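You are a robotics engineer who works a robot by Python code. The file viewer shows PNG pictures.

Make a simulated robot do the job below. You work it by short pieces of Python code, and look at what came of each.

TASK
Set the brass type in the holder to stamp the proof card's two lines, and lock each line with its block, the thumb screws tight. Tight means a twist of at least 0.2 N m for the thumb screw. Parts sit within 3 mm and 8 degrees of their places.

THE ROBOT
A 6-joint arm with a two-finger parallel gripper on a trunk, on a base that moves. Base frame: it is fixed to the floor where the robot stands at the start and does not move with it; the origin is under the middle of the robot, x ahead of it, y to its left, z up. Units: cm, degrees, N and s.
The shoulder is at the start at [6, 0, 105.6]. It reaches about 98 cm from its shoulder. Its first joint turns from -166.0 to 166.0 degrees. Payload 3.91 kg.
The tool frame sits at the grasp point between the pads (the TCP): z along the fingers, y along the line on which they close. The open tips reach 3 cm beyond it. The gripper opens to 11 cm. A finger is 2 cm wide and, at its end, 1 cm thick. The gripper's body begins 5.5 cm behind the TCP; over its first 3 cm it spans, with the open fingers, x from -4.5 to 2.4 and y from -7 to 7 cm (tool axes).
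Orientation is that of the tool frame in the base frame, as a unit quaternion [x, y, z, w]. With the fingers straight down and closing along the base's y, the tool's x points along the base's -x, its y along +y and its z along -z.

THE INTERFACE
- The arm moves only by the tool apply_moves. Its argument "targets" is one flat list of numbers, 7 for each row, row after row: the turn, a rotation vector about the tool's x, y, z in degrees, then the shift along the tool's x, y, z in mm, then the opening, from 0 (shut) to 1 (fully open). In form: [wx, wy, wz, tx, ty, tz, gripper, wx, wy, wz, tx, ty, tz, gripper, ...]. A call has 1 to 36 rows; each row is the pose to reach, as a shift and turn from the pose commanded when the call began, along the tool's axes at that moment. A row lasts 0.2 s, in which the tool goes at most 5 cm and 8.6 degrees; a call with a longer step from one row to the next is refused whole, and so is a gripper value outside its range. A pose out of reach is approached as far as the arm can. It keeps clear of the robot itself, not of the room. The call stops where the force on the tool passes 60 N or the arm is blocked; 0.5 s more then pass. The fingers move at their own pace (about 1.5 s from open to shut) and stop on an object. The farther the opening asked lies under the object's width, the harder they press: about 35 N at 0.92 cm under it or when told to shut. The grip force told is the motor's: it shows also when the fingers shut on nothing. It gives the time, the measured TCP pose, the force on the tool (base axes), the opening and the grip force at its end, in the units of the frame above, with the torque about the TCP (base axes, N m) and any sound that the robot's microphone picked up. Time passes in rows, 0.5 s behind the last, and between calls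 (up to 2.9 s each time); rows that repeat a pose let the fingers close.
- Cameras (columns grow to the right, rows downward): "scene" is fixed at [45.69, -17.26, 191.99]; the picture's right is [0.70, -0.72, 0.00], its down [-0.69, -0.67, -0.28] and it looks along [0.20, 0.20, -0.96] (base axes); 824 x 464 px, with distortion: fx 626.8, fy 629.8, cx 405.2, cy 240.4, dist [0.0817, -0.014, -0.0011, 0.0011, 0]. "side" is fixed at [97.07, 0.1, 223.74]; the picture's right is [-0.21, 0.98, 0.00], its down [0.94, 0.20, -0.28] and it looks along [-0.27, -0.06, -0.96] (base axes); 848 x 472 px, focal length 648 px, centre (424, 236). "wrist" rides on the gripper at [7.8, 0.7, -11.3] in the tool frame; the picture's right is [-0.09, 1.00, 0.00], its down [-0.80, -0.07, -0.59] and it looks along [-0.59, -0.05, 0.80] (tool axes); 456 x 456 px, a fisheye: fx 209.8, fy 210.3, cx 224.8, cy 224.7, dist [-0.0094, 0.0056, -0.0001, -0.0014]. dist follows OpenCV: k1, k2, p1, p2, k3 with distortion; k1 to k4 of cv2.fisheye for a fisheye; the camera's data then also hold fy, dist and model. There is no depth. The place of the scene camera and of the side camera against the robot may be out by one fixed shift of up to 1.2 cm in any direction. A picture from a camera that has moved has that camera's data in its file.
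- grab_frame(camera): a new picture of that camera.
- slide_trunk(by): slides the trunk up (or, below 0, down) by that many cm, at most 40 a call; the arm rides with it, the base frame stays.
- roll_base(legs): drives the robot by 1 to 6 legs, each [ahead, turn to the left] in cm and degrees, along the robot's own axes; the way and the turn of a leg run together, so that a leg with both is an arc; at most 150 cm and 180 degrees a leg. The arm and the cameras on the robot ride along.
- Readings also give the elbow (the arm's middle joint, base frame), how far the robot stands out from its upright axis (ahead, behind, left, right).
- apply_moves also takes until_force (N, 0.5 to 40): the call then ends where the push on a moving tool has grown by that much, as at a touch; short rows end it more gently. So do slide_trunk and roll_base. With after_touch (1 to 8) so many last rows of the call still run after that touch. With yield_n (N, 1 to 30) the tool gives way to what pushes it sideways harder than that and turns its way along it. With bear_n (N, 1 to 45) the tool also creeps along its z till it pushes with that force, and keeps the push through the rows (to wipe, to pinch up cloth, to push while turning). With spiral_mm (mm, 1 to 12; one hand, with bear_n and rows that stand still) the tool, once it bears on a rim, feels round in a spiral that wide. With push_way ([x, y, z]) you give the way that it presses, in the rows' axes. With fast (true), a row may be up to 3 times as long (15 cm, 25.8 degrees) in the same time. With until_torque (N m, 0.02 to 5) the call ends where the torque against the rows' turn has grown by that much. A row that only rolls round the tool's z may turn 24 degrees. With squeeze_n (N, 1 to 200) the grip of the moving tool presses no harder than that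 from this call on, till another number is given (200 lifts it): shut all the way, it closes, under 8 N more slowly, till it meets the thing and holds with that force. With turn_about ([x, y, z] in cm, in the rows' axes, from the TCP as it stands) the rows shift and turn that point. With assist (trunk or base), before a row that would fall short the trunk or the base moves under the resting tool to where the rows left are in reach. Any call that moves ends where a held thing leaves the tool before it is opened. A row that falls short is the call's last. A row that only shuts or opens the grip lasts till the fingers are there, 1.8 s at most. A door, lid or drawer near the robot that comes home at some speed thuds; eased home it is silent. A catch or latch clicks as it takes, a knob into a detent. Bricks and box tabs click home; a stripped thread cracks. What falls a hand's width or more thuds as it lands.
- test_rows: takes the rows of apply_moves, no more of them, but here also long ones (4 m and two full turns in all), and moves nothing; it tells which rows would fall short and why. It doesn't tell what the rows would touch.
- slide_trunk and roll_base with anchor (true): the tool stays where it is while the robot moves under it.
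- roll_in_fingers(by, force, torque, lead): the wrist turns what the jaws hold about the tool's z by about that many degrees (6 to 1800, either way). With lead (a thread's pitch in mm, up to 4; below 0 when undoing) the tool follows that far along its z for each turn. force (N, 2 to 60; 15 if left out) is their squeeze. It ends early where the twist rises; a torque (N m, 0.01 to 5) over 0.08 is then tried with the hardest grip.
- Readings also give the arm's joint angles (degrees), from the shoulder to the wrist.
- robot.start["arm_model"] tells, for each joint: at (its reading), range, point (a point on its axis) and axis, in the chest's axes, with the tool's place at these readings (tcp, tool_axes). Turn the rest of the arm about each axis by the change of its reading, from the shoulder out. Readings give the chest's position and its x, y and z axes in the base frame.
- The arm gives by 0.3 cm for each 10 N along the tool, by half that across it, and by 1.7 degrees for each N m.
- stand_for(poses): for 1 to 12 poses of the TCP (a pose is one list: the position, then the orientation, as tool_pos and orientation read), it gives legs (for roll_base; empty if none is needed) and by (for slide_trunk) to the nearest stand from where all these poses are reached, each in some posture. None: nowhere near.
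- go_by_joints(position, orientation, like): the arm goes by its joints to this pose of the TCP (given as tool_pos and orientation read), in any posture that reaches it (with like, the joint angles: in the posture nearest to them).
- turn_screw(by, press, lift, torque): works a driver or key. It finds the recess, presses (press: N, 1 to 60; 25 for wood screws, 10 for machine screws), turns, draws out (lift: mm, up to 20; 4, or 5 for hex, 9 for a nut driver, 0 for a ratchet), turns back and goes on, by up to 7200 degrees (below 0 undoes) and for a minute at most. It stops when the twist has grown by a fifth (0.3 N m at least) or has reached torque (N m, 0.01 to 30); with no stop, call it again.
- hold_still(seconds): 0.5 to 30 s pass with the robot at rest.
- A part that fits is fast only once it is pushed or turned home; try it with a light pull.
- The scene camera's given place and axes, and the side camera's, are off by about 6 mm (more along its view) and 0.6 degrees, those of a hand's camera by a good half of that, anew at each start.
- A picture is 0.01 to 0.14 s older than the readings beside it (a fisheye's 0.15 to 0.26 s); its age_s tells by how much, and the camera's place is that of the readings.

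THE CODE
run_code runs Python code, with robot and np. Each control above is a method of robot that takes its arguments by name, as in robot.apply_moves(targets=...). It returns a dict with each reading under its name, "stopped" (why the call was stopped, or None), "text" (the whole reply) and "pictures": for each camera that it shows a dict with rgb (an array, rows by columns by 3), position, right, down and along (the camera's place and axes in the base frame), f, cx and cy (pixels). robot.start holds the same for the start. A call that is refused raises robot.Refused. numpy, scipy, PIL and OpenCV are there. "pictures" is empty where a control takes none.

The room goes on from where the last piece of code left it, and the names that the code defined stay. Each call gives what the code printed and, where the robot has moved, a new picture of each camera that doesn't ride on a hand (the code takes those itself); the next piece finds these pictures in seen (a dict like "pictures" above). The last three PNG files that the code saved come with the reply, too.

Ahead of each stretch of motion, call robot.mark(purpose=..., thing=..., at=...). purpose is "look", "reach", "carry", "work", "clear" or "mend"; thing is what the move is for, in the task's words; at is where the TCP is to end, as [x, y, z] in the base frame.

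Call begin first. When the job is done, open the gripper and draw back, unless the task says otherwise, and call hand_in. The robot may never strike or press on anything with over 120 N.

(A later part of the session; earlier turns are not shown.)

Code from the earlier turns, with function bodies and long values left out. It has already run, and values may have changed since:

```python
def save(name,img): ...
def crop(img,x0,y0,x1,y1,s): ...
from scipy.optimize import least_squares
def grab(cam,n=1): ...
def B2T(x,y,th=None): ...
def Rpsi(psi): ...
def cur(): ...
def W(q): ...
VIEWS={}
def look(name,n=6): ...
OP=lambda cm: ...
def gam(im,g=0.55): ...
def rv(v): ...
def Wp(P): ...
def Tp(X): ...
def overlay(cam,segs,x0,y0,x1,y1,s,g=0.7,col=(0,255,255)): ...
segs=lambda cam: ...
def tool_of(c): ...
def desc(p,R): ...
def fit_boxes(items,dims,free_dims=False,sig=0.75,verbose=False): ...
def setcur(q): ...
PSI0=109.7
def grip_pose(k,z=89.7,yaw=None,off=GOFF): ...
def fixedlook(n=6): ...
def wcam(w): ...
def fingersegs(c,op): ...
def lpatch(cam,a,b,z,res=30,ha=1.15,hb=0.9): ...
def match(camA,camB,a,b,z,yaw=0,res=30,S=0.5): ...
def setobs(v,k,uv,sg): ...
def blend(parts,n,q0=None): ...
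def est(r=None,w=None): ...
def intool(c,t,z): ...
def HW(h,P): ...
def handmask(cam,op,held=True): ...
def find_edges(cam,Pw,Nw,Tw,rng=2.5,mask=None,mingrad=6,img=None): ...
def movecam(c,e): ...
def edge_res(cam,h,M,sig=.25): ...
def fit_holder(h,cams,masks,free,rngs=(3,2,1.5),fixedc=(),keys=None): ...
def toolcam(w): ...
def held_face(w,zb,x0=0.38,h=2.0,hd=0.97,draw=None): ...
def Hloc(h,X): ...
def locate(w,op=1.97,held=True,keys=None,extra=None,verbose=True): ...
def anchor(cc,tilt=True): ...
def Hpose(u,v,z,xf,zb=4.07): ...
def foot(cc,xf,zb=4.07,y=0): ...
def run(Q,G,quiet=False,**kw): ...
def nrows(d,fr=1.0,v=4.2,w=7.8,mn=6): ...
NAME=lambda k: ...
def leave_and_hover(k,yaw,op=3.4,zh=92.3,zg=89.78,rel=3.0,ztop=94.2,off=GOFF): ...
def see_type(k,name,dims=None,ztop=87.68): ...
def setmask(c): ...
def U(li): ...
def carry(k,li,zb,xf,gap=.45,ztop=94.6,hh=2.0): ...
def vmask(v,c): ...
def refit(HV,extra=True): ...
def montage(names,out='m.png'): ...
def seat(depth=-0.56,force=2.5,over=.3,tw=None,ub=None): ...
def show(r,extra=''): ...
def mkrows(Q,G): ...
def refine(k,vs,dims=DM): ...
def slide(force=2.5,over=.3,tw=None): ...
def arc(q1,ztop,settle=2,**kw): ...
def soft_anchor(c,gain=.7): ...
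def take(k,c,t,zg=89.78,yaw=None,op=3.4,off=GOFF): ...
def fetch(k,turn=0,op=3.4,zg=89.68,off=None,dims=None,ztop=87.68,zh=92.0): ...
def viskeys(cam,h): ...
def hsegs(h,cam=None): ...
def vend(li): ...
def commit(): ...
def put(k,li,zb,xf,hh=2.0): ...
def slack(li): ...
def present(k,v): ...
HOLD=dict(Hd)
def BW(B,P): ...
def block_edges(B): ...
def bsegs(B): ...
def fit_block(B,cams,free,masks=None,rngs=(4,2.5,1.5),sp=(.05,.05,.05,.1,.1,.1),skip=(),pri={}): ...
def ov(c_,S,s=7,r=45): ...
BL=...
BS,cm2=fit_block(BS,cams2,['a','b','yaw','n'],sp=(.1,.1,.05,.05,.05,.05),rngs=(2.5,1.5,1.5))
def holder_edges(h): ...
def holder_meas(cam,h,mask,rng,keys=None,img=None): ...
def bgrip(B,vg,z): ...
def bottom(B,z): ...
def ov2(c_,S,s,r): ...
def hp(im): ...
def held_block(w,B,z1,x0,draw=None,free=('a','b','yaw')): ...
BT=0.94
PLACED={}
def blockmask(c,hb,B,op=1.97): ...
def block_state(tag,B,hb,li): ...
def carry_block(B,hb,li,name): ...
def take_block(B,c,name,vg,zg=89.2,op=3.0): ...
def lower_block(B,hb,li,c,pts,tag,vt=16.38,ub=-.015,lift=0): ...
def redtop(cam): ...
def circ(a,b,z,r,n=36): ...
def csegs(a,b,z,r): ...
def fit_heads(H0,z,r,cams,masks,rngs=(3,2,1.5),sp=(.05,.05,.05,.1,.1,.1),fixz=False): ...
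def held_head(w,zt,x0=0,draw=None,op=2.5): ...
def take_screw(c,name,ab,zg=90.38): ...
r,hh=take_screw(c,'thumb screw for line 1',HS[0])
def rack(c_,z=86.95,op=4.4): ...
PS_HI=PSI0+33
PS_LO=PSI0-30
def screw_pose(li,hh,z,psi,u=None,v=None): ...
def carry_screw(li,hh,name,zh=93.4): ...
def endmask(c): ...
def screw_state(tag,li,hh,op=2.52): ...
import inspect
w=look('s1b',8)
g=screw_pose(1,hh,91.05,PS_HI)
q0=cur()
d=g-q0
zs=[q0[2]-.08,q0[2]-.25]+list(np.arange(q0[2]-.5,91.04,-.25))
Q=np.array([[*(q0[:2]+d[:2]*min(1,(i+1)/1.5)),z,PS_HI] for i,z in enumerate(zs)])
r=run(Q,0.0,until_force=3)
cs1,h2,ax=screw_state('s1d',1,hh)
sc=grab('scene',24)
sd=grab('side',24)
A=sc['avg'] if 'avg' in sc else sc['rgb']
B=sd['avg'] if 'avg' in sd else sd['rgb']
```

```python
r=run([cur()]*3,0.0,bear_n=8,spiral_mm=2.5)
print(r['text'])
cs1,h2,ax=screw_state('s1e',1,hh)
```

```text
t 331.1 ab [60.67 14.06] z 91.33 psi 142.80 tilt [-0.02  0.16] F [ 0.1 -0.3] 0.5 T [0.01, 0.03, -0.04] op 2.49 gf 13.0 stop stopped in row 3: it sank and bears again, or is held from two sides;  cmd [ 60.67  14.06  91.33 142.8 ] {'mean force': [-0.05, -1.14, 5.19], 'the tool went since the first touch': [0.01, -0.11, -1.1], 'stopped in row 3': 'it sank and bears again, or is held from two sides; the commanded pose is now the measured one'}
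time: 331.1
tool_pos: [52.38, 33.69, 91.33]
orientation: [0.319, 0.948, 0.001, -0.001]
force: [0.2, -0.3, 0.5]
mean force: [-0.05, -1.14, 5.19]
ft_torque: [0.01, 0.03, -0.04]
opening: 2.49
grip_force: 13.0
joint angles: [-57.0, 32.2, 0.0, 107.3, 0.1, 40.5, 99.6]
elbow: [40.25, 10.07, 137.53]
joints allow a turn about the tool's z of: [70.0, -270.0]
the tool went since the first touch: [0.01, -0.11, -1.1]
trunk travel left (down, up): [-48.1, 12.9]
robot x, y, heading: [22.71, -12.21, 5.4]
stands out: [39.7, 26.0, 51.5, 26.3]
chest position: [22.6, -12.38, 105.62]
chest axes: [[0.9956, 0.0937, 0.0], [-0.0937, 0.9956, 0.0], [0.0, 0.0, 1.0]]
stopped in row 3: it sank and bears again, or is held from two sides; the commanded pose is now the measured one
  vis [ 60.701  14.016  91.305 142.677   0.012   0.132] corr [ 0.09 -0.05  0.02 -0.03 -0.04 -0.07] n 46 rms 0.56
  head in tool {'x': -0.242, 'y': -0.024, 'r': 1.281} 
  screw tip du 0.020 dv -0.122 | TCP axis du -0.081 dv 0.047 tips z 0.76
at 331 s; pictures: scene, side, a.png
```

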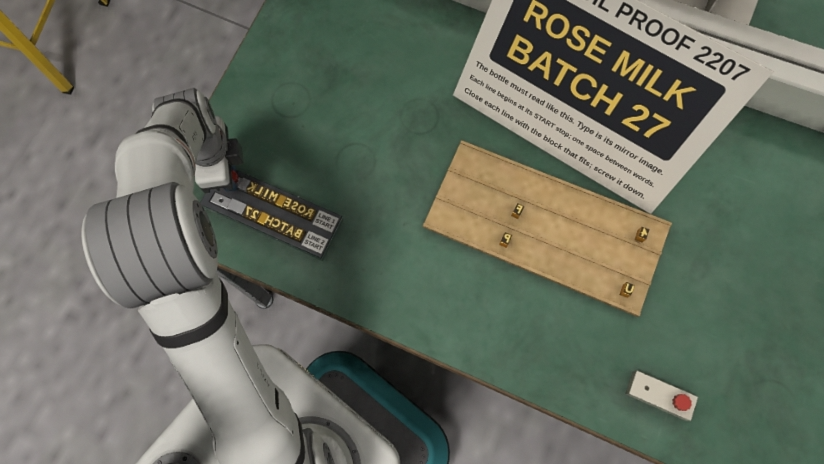

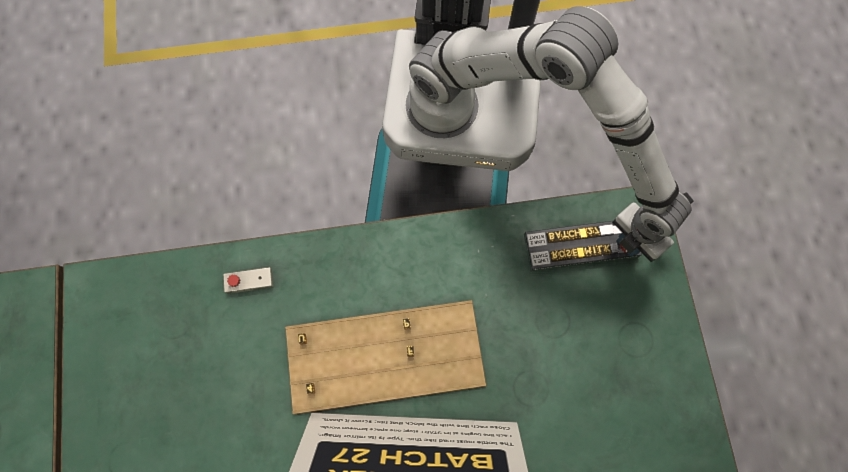

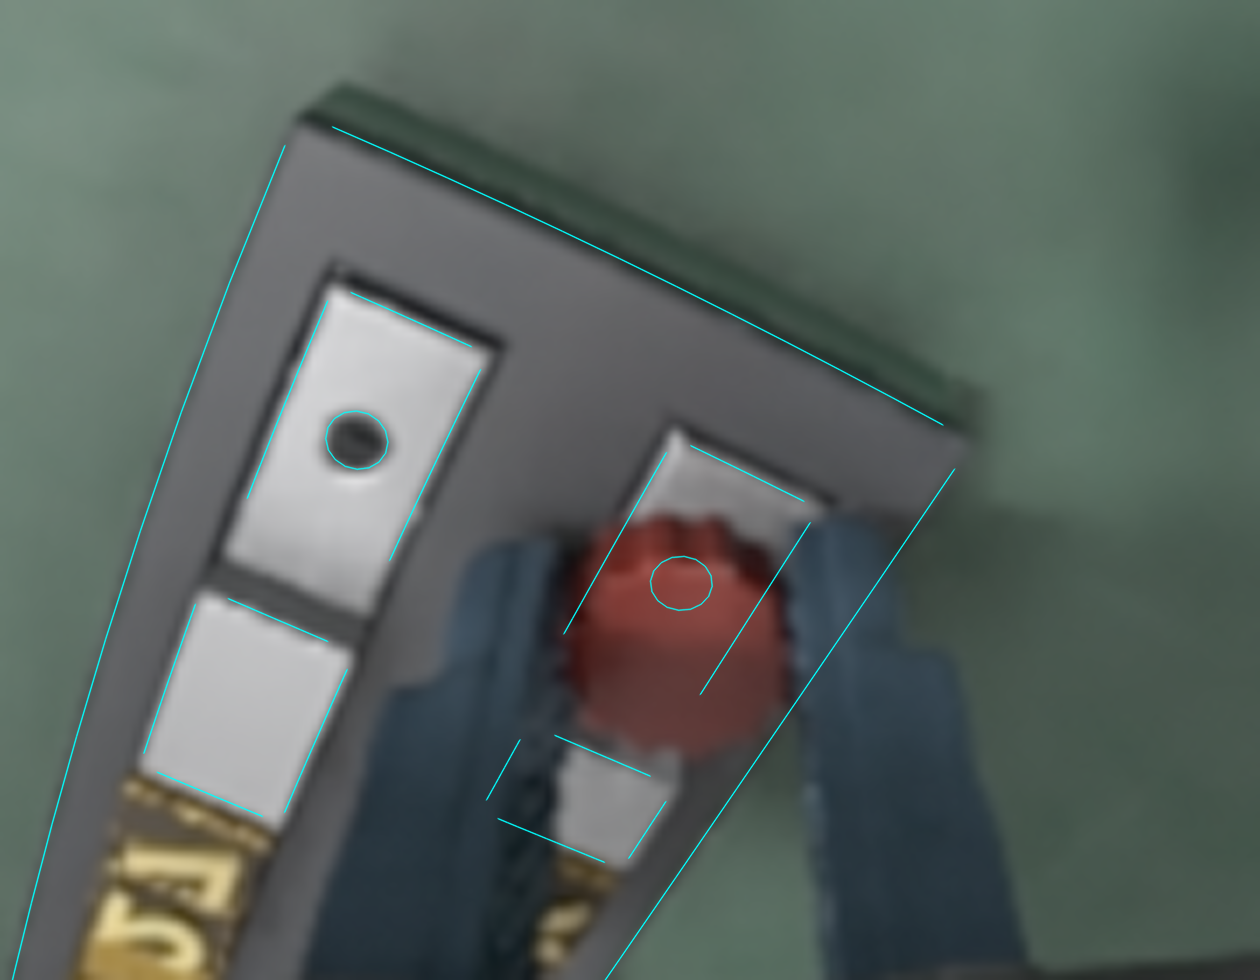

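```python
def about(q0,x,y,psi,z=None):
    C=W(q0)+Rpsi(q0[3])@[x,y,0]; X=C-Rpsi(psi)@[x,y,0]
    return np.r_[B2T(*X[:2]),q0[2] if z is None else z,psi]
anchor(cs1,tilt=False)
q0=cur(); print(q0)
Q=np.array([about(q0,-0.17,-0.015,ps) for ps in np.linspace(q0[3],PS_LO,9)[1:]])
print(Q.round(2))
robot.mark(purpose='work',thing='thumb screw for line 1',at=W(Q[-1]).tolist())
r=run(Q,0.0,bear_n=5,until_torque=0.15)
print(r['text'])
cs1,h2,ax=screw_state('s1f',1,hh)
```

```text
[ 60.70098608  14.01627315  91.30466962 142.67706597]
[[ 60.72  14.03  91.3  134.8 ]
 [ 60.74  14.03  91.3  126.93]
 [ 60.77  14.04  91.3  119.06]
 [ 60.79  14.04  91.3  111.19]
 [ 60.81  14.03  91.3  103.32]
 [ 60.84  14.03  91.3   95.44]
 [ 60.86  14.02  91.3   87.57]
 [ 60.88  14.01  91.3   79.7 ]]
t 333.2 ab [60.92 14.06] z 91.31 psi 79.86 tilt [-0.04  0.11] F [-2.9 -1. ] 5.0 T [-0.08, -0.02, -0.01] op 2.49 gf 12.7 stop None cmd [60.92 14.06 91.31 79.86] 
time: 333.2
tool_pos: [52.62, 33.77, 91.31]
orientation: [0.767, 0.642, 0.0, -0.001]
force: [-2.4, -1.9, 5.0]
ft_torque: [-0.08, -0.02, -0.01]
opening: 2.49
grip_force: 12.7
joint angles: [-56.9, 32.4, 0.0, 107.0, 0.1, 40.7, 162.4]
elbow: [40.22, 9.8, 137.26]
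joints allow a turn about the tool's z of: [10.0, -330.0]
trunk travel left (down, up): [-48.1, 12.9]
robot x, y, heading: [22.71, -12.21, 5.4]
stands out: [40.1, 26.0, 53.2, 26.3]
chest position: [22.57, -12.43, 105.63]
chest axes: [[0.9956, 0.0937, 0.0003], [-0.0937, 0.9956, 0.0005], [-0.0003, -0.0005, 1.0]]
  vis [60.846 14.017 91.247 80.491 -0.051  0.093] corr [-0.02 -0.08 -0.01 -0.01  0.01  0.66] n 29 rms 1.09
  head in tool {'x': -0.299, 'y': -0.008, 'r': 1.251} 
  screw tip du -0.047 dv -0.121 | TCP axis du 0.061 dv 0.045 tips z 0.71
at 333 s; pictures: scene, side, a.png
```

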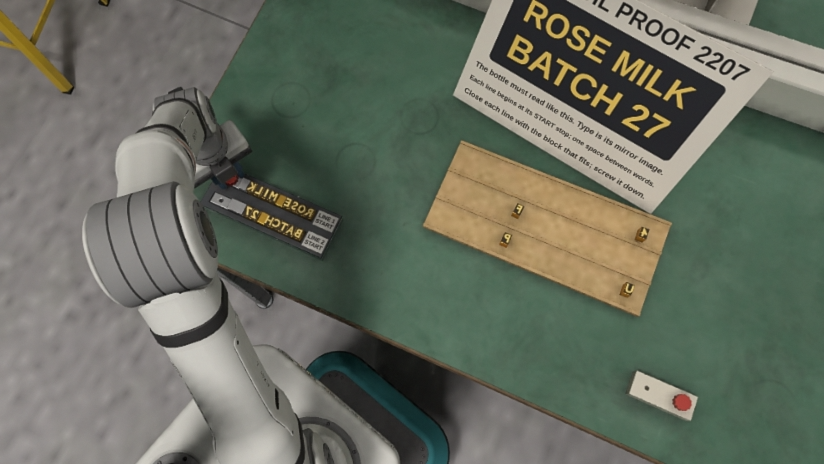

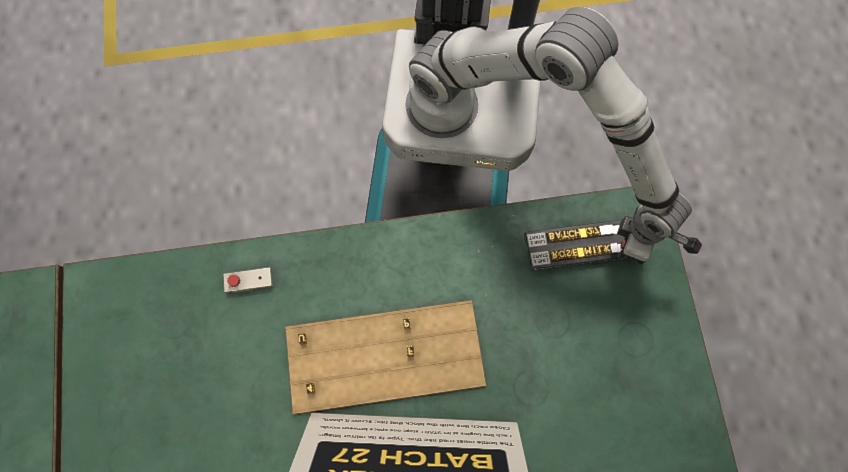

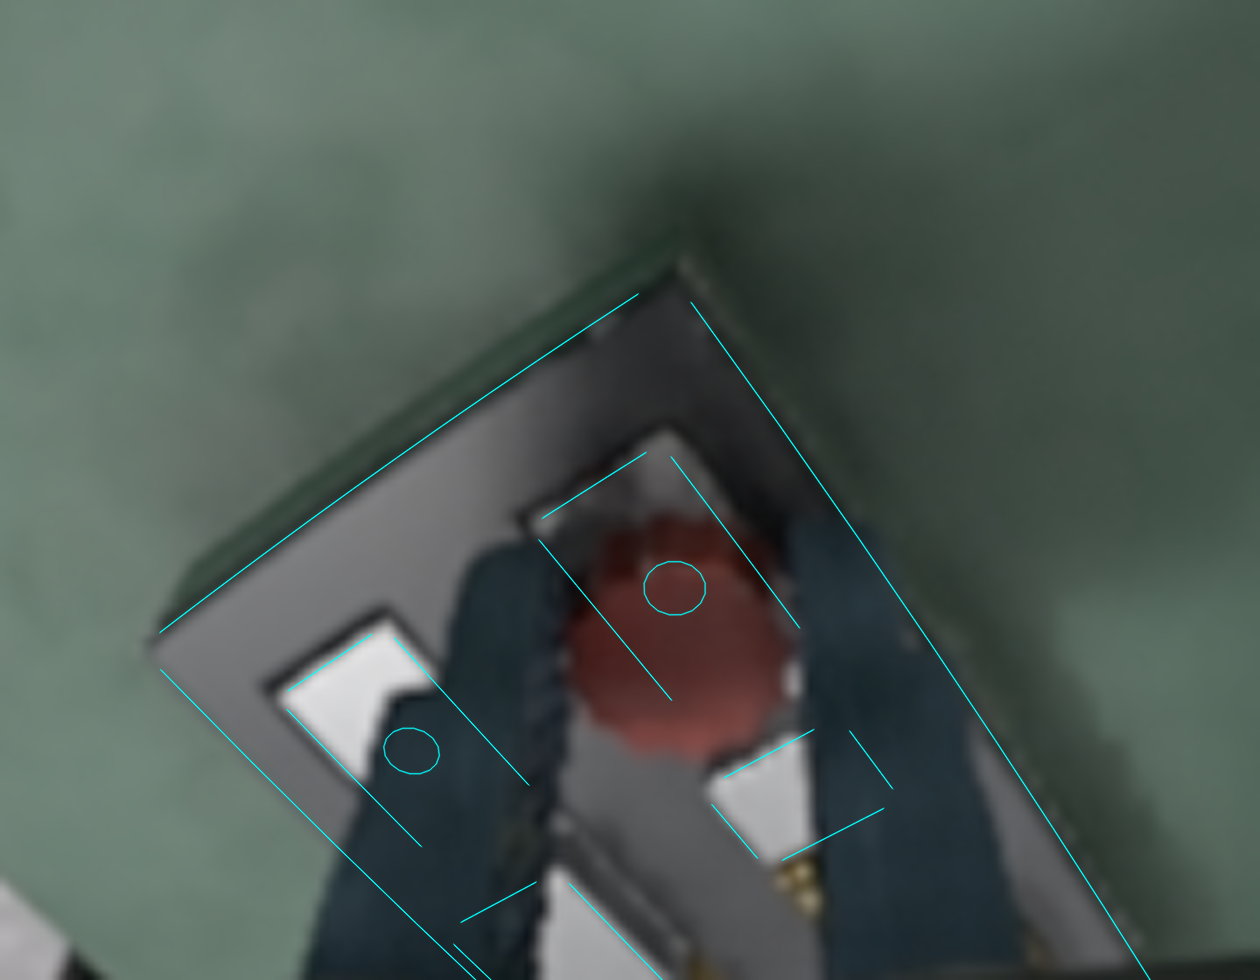

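```python
AX={1:Tp(HW(HOLD,[U(1),HOLD['hv'],0]))[0][:2],2:Tp(HW(HOLD,[U(2),HOLD['hv'],0]))[0][:2]}
print(AX)
P_HI=PSI0+30; P_LO=PSI0-30
# true commanded pose is the one asked for in the last rows
setcur([60.88,14.01,91.3,P_LO])
z=91.3
def pose(li,psi,z): return np.r_[AX[li],z,psi]
Q=[pose(1,P_LO,z),pose(1,P_LO,z)]+[pose(1,p,z) for p in (P_LO+20,P_LO+42,P_HI,P_HI)]
G=[0.0]+[OP(3.15)]*5
r=run(Q,G)
cs1,h2,ax=screw_state('s1g',1,hh,op=3.15)
```

```text
{1: array([60.78225441, 13.97659246]), 2: array([56.56963028, 13.9768157 ])}
t 334.8 ab [60.75 13.99] z 91.1 psi 140.01 tilt [ 0.18 -0.15] F [-0.3 -0.2] -0.3 T [0.01, 0.0, -0.02] op 3.19 gf 0.0 stop None cmd [ 60.78  13.98  91.3  139.7 ] 
  vis [ 60.733  13.932  91.012 136.091   0.121  -0.151] corr [ 0.01 -0.1  -0.08 -0.   -0.02 -3.88] n 21 rms 1.72
  head in tool {'x': -0.337, 'y': -0.125, 'r': 1.306} 
  screw tip du 0.041 dv -0.242 | TCP axis du -0.043 dv -0.053 tips z 0.47
at 335 s; pictures: scene, side, a.png
```

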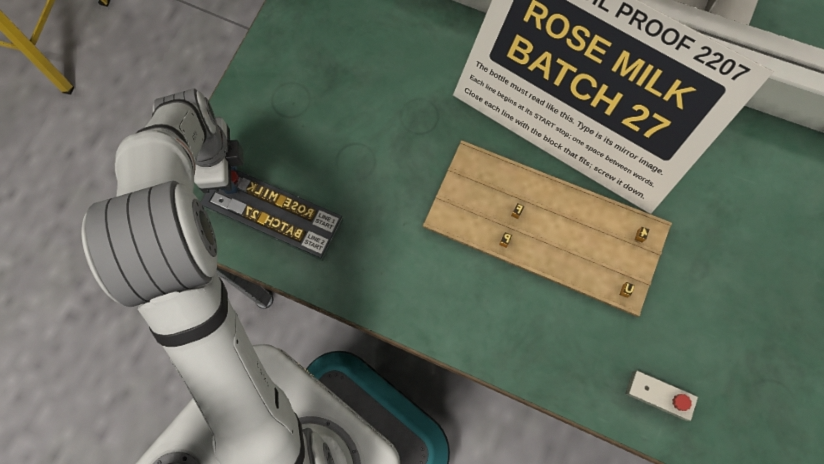

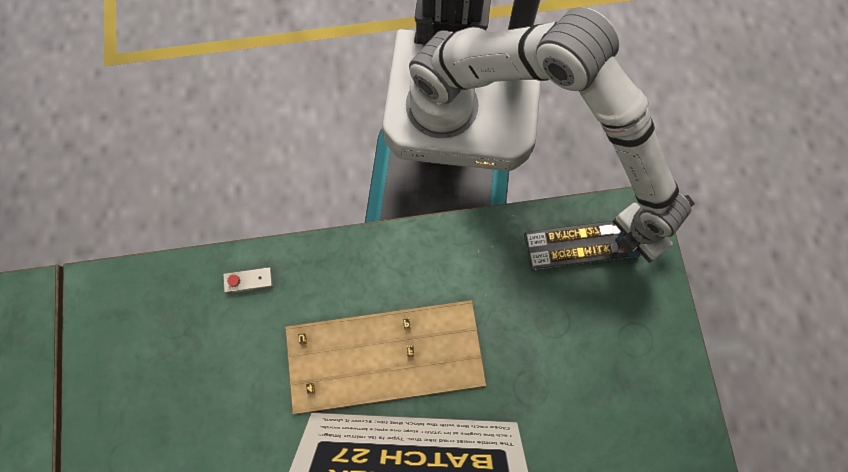

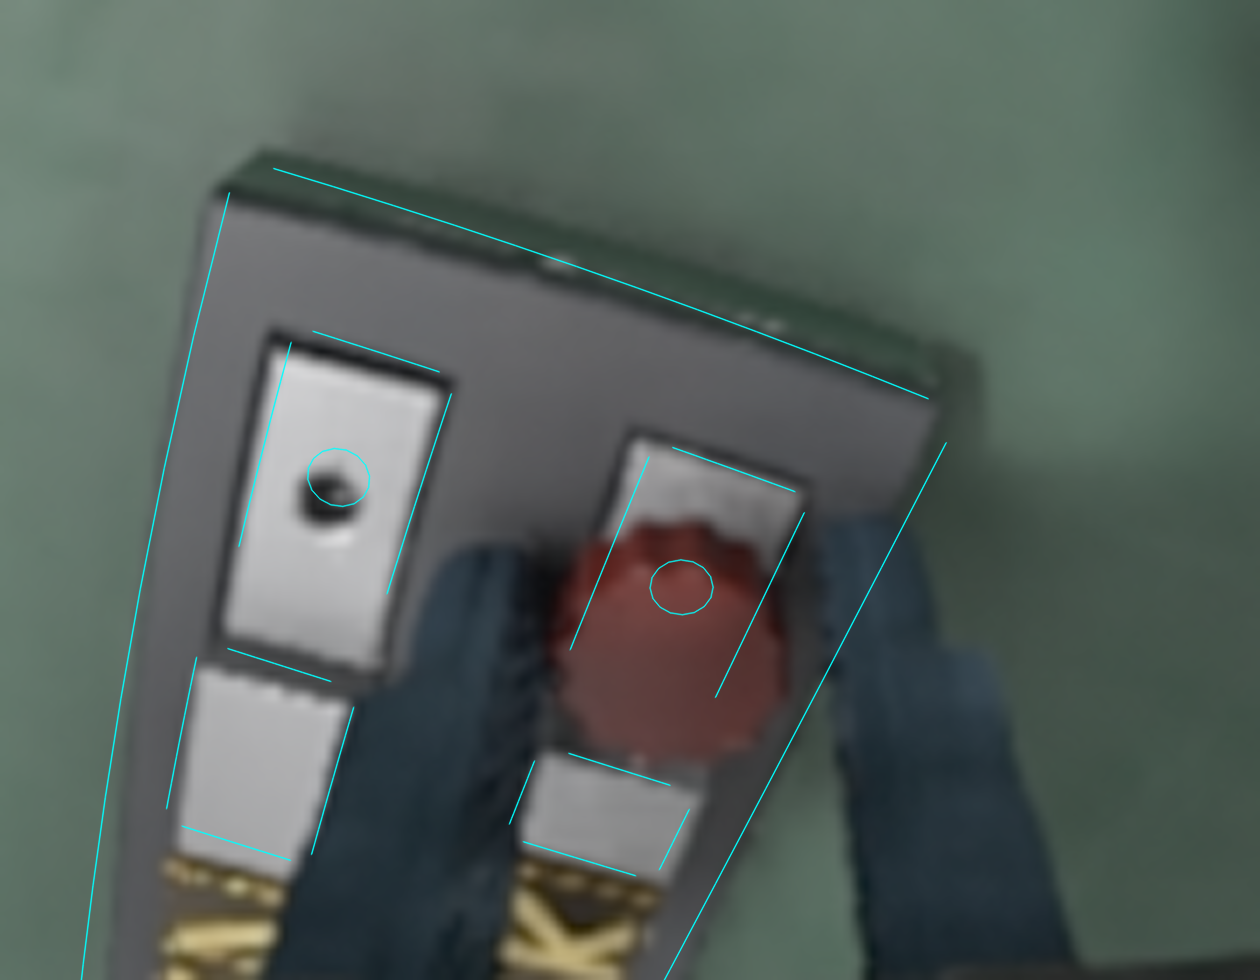

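```python
cs1,h2,ax=screw_state('s1h',1,hh,op=3.15)
print(VIEWS['s1h']['age_s'])
```

```text
vis [ 60.811  13.949  91.09  135.776   0.122  -0.152] corr [ 0.08 -0.08 -0.   -0.   -0.03 -4.19] n 22 rms 2.12
  head in tool {'x': -0.334, 'y': -0.12, 'r': 1.305} 
  screw tip du 0.118 dv -0.225 | TCP axis du 0.035 dv -0.035 tips z 0.55
0.241
at 335 s; pictures: a.png
```

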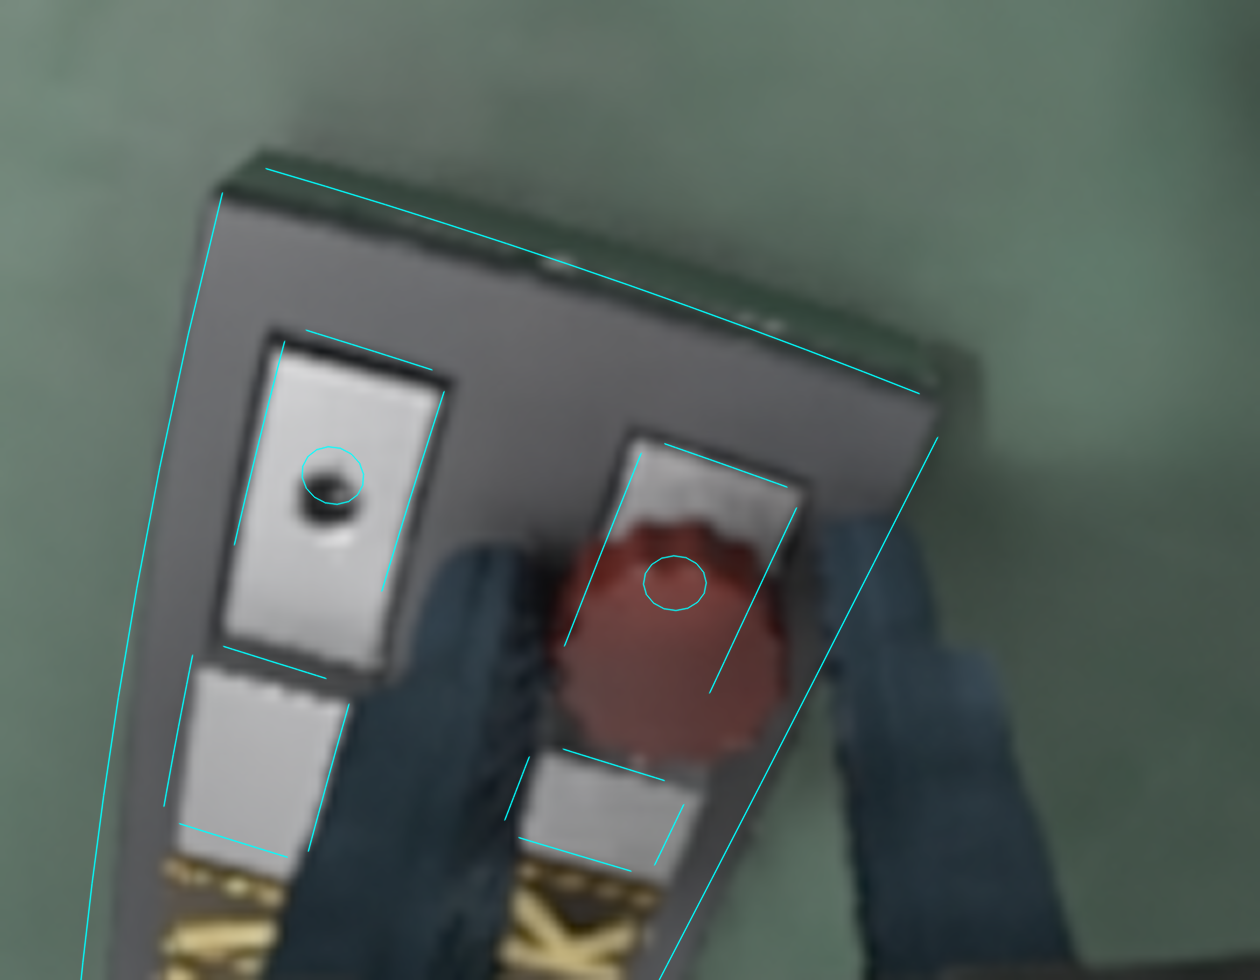

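```python
def rollcam(c,dpsi):
    p,R=tool_of(c); Rz=rv(np.array([0,0,dpsi])); c2=dict(c)
    c2['position']=p+Rz@(c['position']-p)
    for k in('right','down','along'): c2[k]=Rz@c[k]
    return c2
def locate2(w,op,d0s=(0,),verbose=True):
    c0=wcam(w); best=None
    for d0 in d0s:
        e=np.zeros(7); e[6]=d0; mk=lambda x:movecam(rollcam(c0,x[6]),x[:6])
        for rng in(4,3,1.8,1.3):
            cc=mk(e); m=handmask(cc,op,False)|endmask(cc)
            M=holder_meas(cc,HOLD,m,rng,None)
            s=least_squares(lambda x:np.r_[edge_res(mk(x),HOLD,M),x[:6]/[.08,.08,.05,.1,.1,.1],(x[6]-d0)/10],e,loss='soft_l1'); e=s.x
        r=edge_res(mk(e),HOLD,M); sc_=np.sum(np.exp(-r**2/2))
        if best is None or sc_>best[0]: best=(sc_,e,r,mk(e))
    _,e,r,cc=best
    if verbose: print('  vis',desc(*tool_of(cc)).round(3),'corr',e.round(2),'n',len(r),'rms %.2f'%np.sqrt((r**2).mean()))
    return cc
def head_state(c,li,draw='a.png'):
    out=[]
    for z in(88.9,89.15,89.4):
        Hh,_,r_,_=fit_heads([AX[li]],z,1.27,[c],[None],sp=(.0005,)*6,fixz=True,rngs=(4,3,2,1.5)); out.append(np.r_[z,Hh[0]-AX[li],r_])
    out=np.array(out); print('  z, da, db, r\n',out.round(3))
    sl=(out[2,1:3]-out[0,1:3])/.5; dz=-(out[1,1:3]@sl)/(sl@sl); zt=89.15+dz; res=out[1,1:3]+dz*sl
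    print('  head top if on the axis: z %.3f, side residual'%zt,res.round(3))
    if draw:
        S=csegs(*AX[li],zt,1.26); E=holder_edges(HOLD)
        for l in PLACED:
            G=dict(BS if l==1 else BL); t=Tp(HW(HOLD,[U(l)+PLACED[l]['du'],PLACED[l]['v'],BT-HOLD['dep']]))[0]; G.update(a=t[0],b=t[1],z1=t[2],yaw=0); S+=bsegs(G)
        for k in('outN0','outF0','outE0'): Pw=HW(HOLD,E[k][0]); S.append((Pw[0],Pw[-1]))
        save(draw,overlay(c,S,125,115,305,255,7))
    return zt
c=locate2(VIEWS['s1h'],3.19,(-5,-7,-9,-11)); head_state(c,1)
c=locate2(VIEWS['s1f'],2.5,(0,2,4)); head_state(c,1,'b.png')
c=locate2(VIEWS['s1e'],2.5,(0,)); head_state(c,1,'c.png')
```

```text
  vis [ 60.811  14.013  91.072 132.799   0.121  -0.154] corr [ 0.08 -0.01 -0.02 -0.   -0.03  0.   -7.17] n 43 rms 0.65
  z, da, db, r
 [[88.9    0.057 -0.339  1.31 ]
 [89.15   0.013 -0.184  1.286]
 [89.4   -0.03  -0.029  1.262]]
  head top if on the axis: z 89.431, side residual [-0.035 -0.01 ]
  vis [60.831 14.027 91.227 80.785 -0.033  0.086] corr [-0.04 -0.07 -0.03 -0.01 -0.01  0.    0.96] n 29 rms 1.05
  z, da, db, r
 [[88.9   -0.165 -0.298  1.27 ]
 [89.15  -0.072 -0.169  1.247]
 [89.4    0.021 -0.041  1.224]]
  head top if on the axis: z 89.433, side residual [ 0.033 -0.024]
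  vis [ 60.707  14.015  91.311 142.611   0.002   0.135] corr [ 0.1  -0.05  0.03 -0.03 -0.03 -0.   -0.13] n 47 rms 0.57
  z, da, db, r
 [[88.9    0.109 -0.321  1.302]
 [89.15   0.041 -0.179  1.279]
 [89.4   -0.028 -0.038  1.255]]
  head top if on the axis: z 89.435, side residual [-0.038 -0.018]
at 335 s; pictures: a.png, b.png, c.png
```

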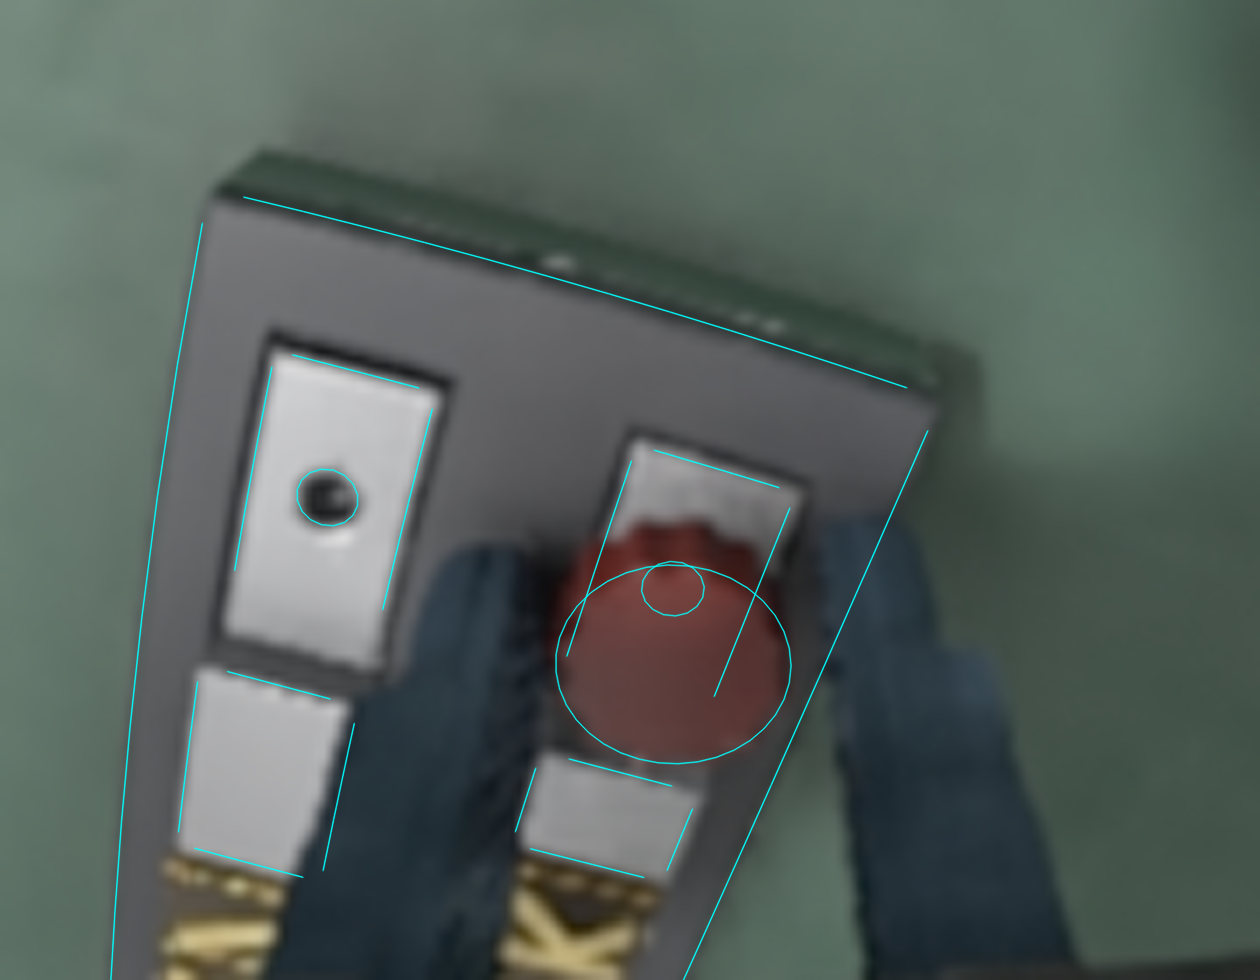

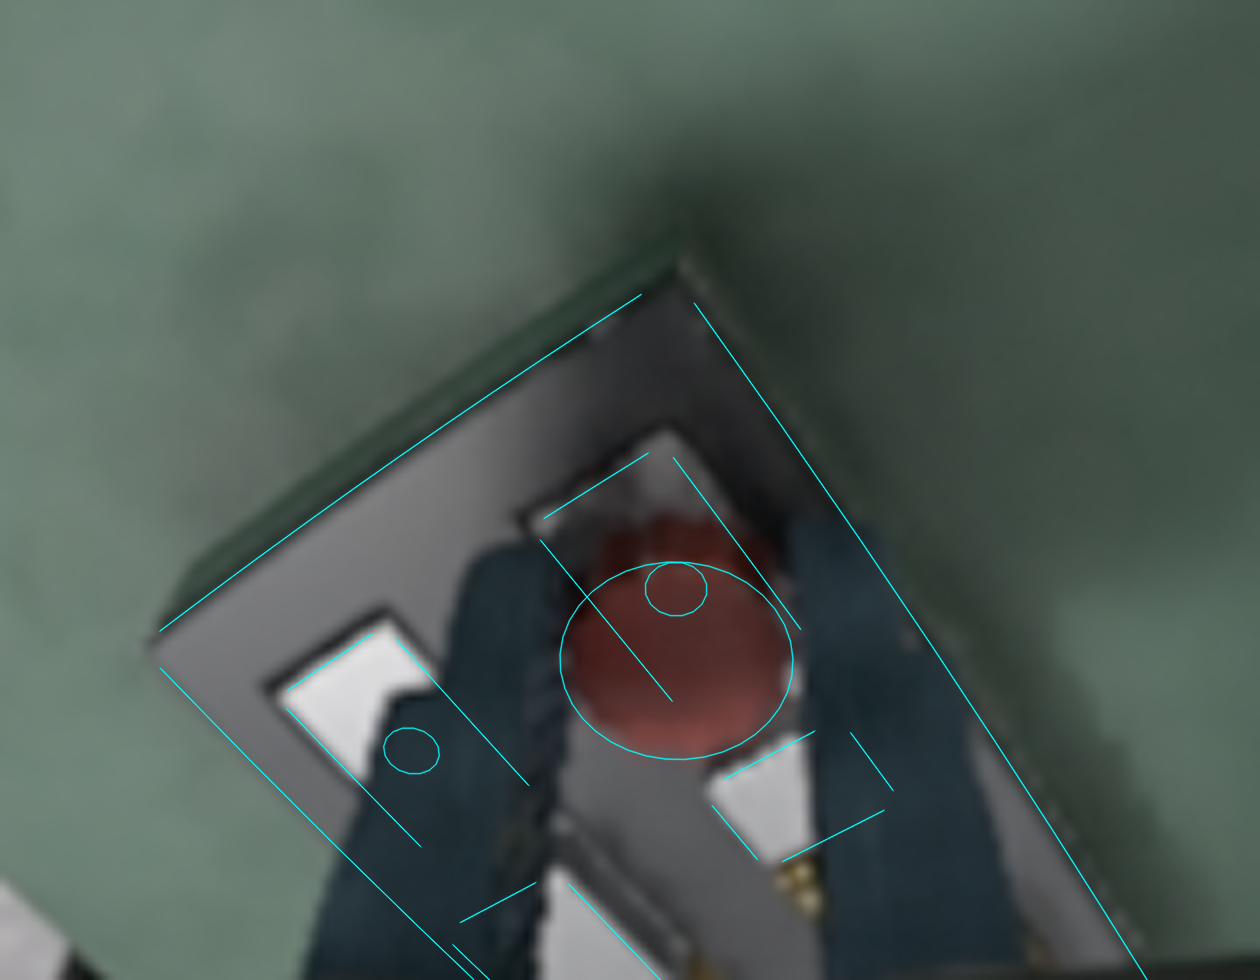

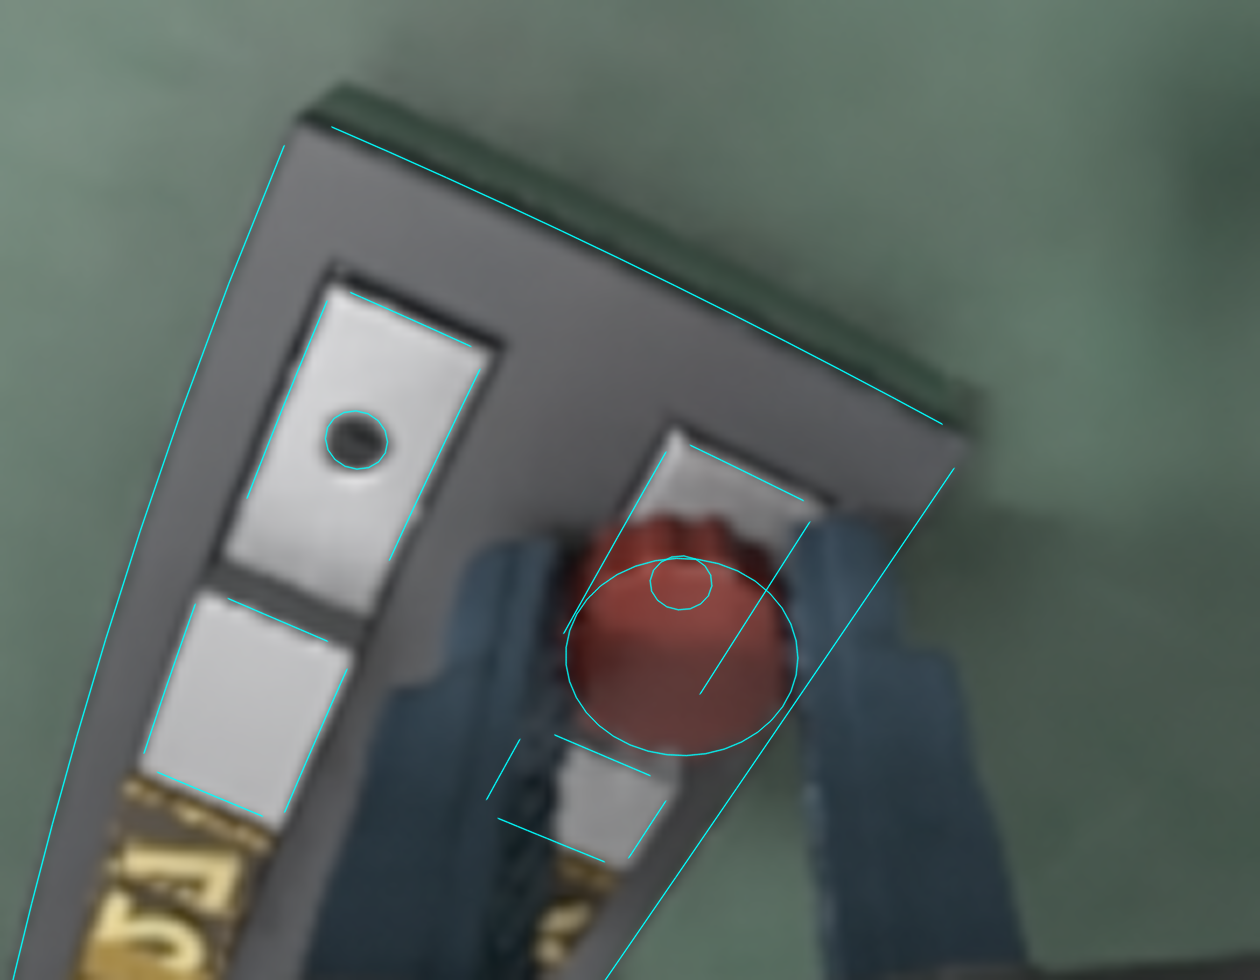

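```python
SAX={1:np.array([60.76,13.95])}
def pose(li,psi,z): return np.r_[SAX[li],z,psi]
FR=np.array([8.2,30,51.8,60])/60
def cycle(li,z0,press,lead,op=3.15,p0=None):
    """clockwise stroke from the closed pose at P_HI, open, swing back, shut; returns rows, grips"""
    zf=z0-press; z1=z0-lead
    Q=[pose(li,P_HI-60*f,zf-(lead if i==3 else 0)) for i,f in enumerate(FR)]; G=[0.]*4
    Q.append(Q[-1]); G.append(OP(op))
    Q+=[pose(li,P_LO+60*f,z1) for f in FR]; G+=[OP(op)]*4
    Q.append(Q[-1]); G.append(0.)
    return Q,G
setcur([60.81,14.01,91.08,139.9])
z0=91.2
Q=[pose(1,P_HI,z0)]*2; G=[OP(3.15),0.]
for k in range(3):
    q,g=cycle(1,z0,.13,.02); Q+=q;G+=g; z0-=.02
robot.mark(purpose='work',thing='thumb screw for line 1',at=W(Q[-1]).tolist())
r=run(Q,G,squeeze_n=15,until_torque=0.15)
print(r['text'])
w=look('s1i',8); c=locate2(w,2.5,(0,)); head_state(c,1)
```

```text
t 345.9 ab [60.8  13.94] z 91.08 psi 139.76 tilt [ 0.03 -0.32] F [ 0.2 -1.5] -0.1 T [0.01, 0.0, 0.01] op 2.48 gf 12.5 stop None cmd [ 60.76  13.95  91.14 139.7 ] 
time: 345.9
tool_pos: [52.54, 33.62, 91.08]
orientation: [0.344, 0.939, -0.002, 0.002]
force: [0.7, -1.3, -0.1]
ft_torque: [0.01, 0.0, 0.01]
opening: 2.48
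grip_force: 12.5
joint angles: [-56.9, 32.5, 0.0, 107.2, -0.2, 40.6, 102.7]
elbow: [39.82, 10.27, 137.52]
joints allow a turn about the tool's z of: [70.0, -270.0]
trunk travel left (down, up): [-48.1, 12.9]
robot x, y, heading: [22.71, -12.21, 5.4]
stands out: [39.8, 26.0, 51.8, 26.3]
chest position: [22.61, -12.37, 105.63]
chest axes: [[0.9956, 0.0937, -0.0001], [-0.0937, 0.9956, -0.0002], [0.0001, 0.0002, 1.0]]
  vis [ 60.788  13.918  91.079 139.728  -0.026  -0.306] corr [-0.04 -0.1   0.02 -0.03 -0.   -0.   -0.01] n 46 rms 0.70
  z, da, db, r
 [[88.9    0.085 -0.267  1.289]
 [89.15   0.023 -0.121  1.265]
 [89.4   -0.038  0.025  1.242]]
  head top if on the axis: z 89.340, side residual [-0.023 -0.01 ]
at 346 s; pictures: scene, side, a.png
```

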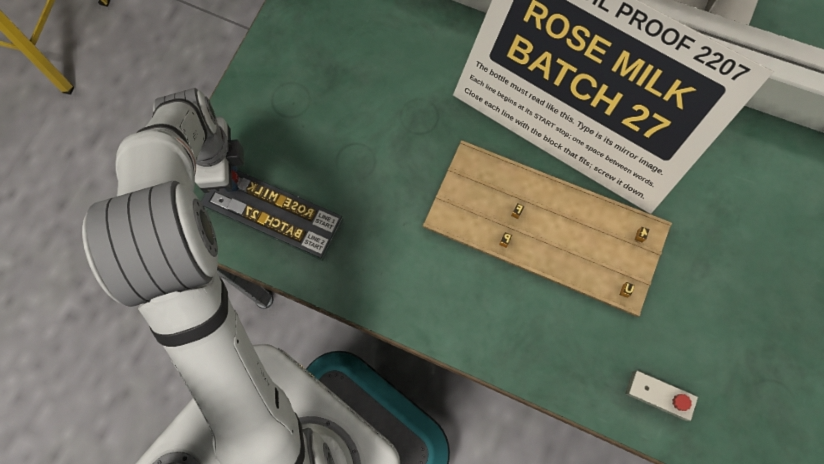

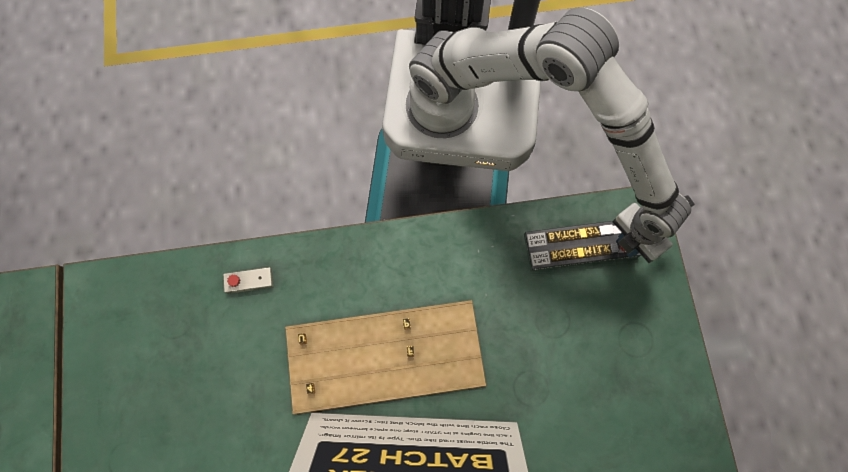

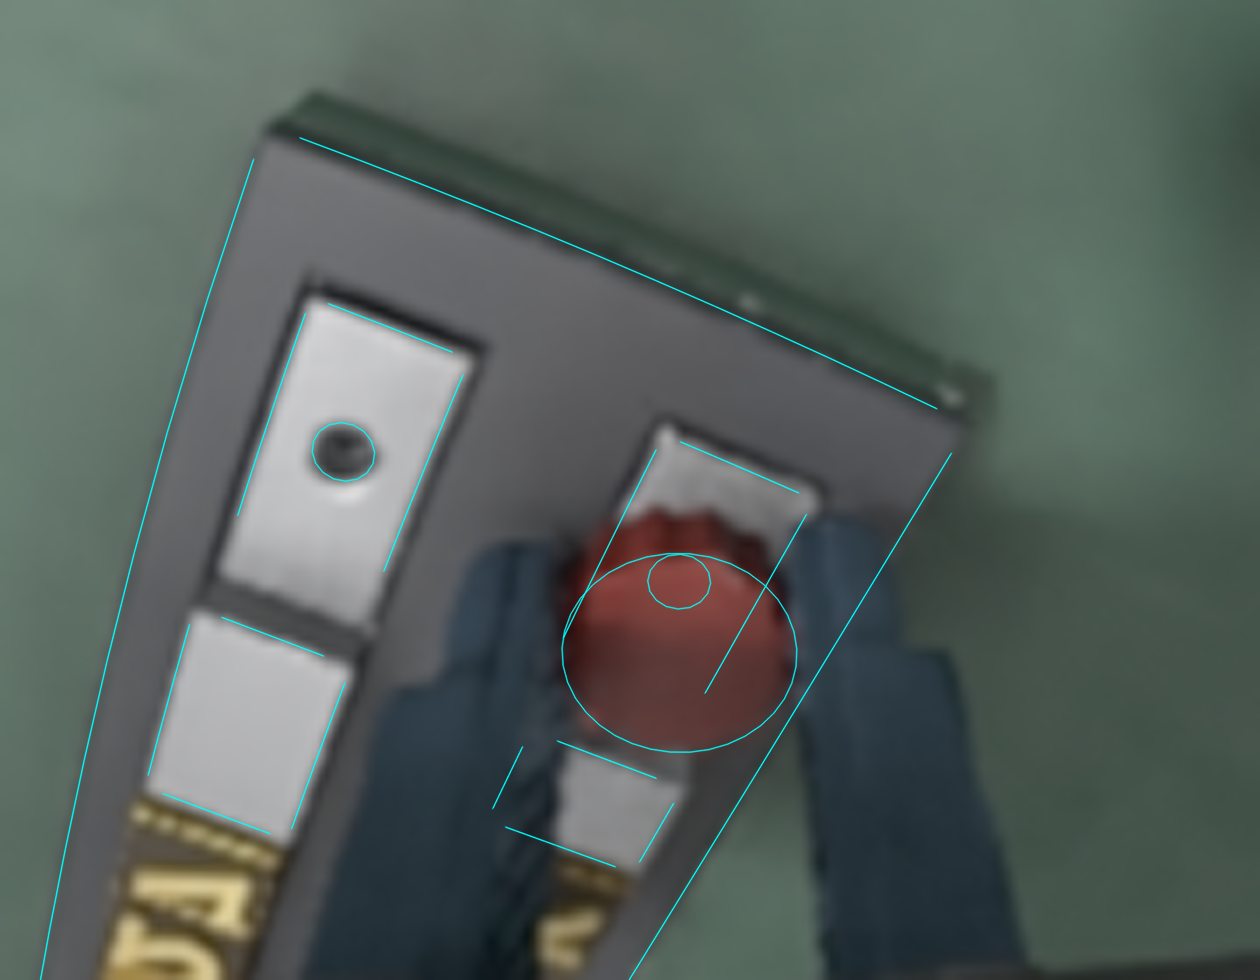

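```python
def strokes(li,z0,n=3,press=.05,op=3.15,tq=.13):
    Q=[];G=[]
    for k in range(n):
        q,g=cycle(li,z0,press,0,op); Q+=q;G+=g
    return run(Q,G,squeeze_n=15,until_torque=tq)
def head_z(li,tag,draw='a.png',d0s=(0,),op=2.5):
    w=look(tag,8); c=locate2(w,op,d0s); return head_state(c,li,draw),c
z0=91.14
for i in range(2):
    r=strokes(1,z0)
    zt,c=head_z(1,'s1j%d'%i)
    if r['stopped'] or np.hypot(*r['force'][:2])>5: print(r['text']); break
```

```text
t 355.6 ab [60.85 13.94] z 91.22 psi 139.87 tilt [0.07 0.09] F [-0.4 -1.1] 0.4 T [-0.01, 0.0, 0.0] op 2.48 gf 12.2 stop None cmd [ 60.76  13.95  91.14 139.7 ] 
  vis [ 60.768  13.926  91.206 139.782   0.093   0.05 ] corr [-0.11 -0.06 -0.   -0.02  0.   -0.   -0.03] n 46 rms 0.74
  z, da, db, r
 [[88.9    0.073 -0.267  1.291]
 [89.15   0.012 -0.123  1.268]
 [89.4   -0.049  0.02   1.244]]
  head top if on the axis: z 89.340, side residual [-0.035 -0.015]
t 366.2 ab [60.81 13.98] z 91.17 psi 139.87 tilt [ 0.09 -0.07] F [ 0.1 -0.5] 3.8 T [-0.05, 0.04, -0.01] op 2.49 gf 14.1 stop None cmd [ 60.76  13.95  91.14 139.7 ] 
  vis [ 60.754  13.946  91.268 139.788   0.04   -0.089] corr [-0.04 -0.06  0.05 -0.03 -0.   -0.   -0.07] n 46 rms 0.57
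  z, da, db, r
 [[88.9    0.06  -0.221  1.276]
 [89.15  -0.    -0.078  1.253]
 [89.4   -0.061  0.064  1.23 ]]
  head top if on the axis: z 89.266, side residual [-0.028 -0.012]
at 366 s; pictures: scene, side, a.png
```

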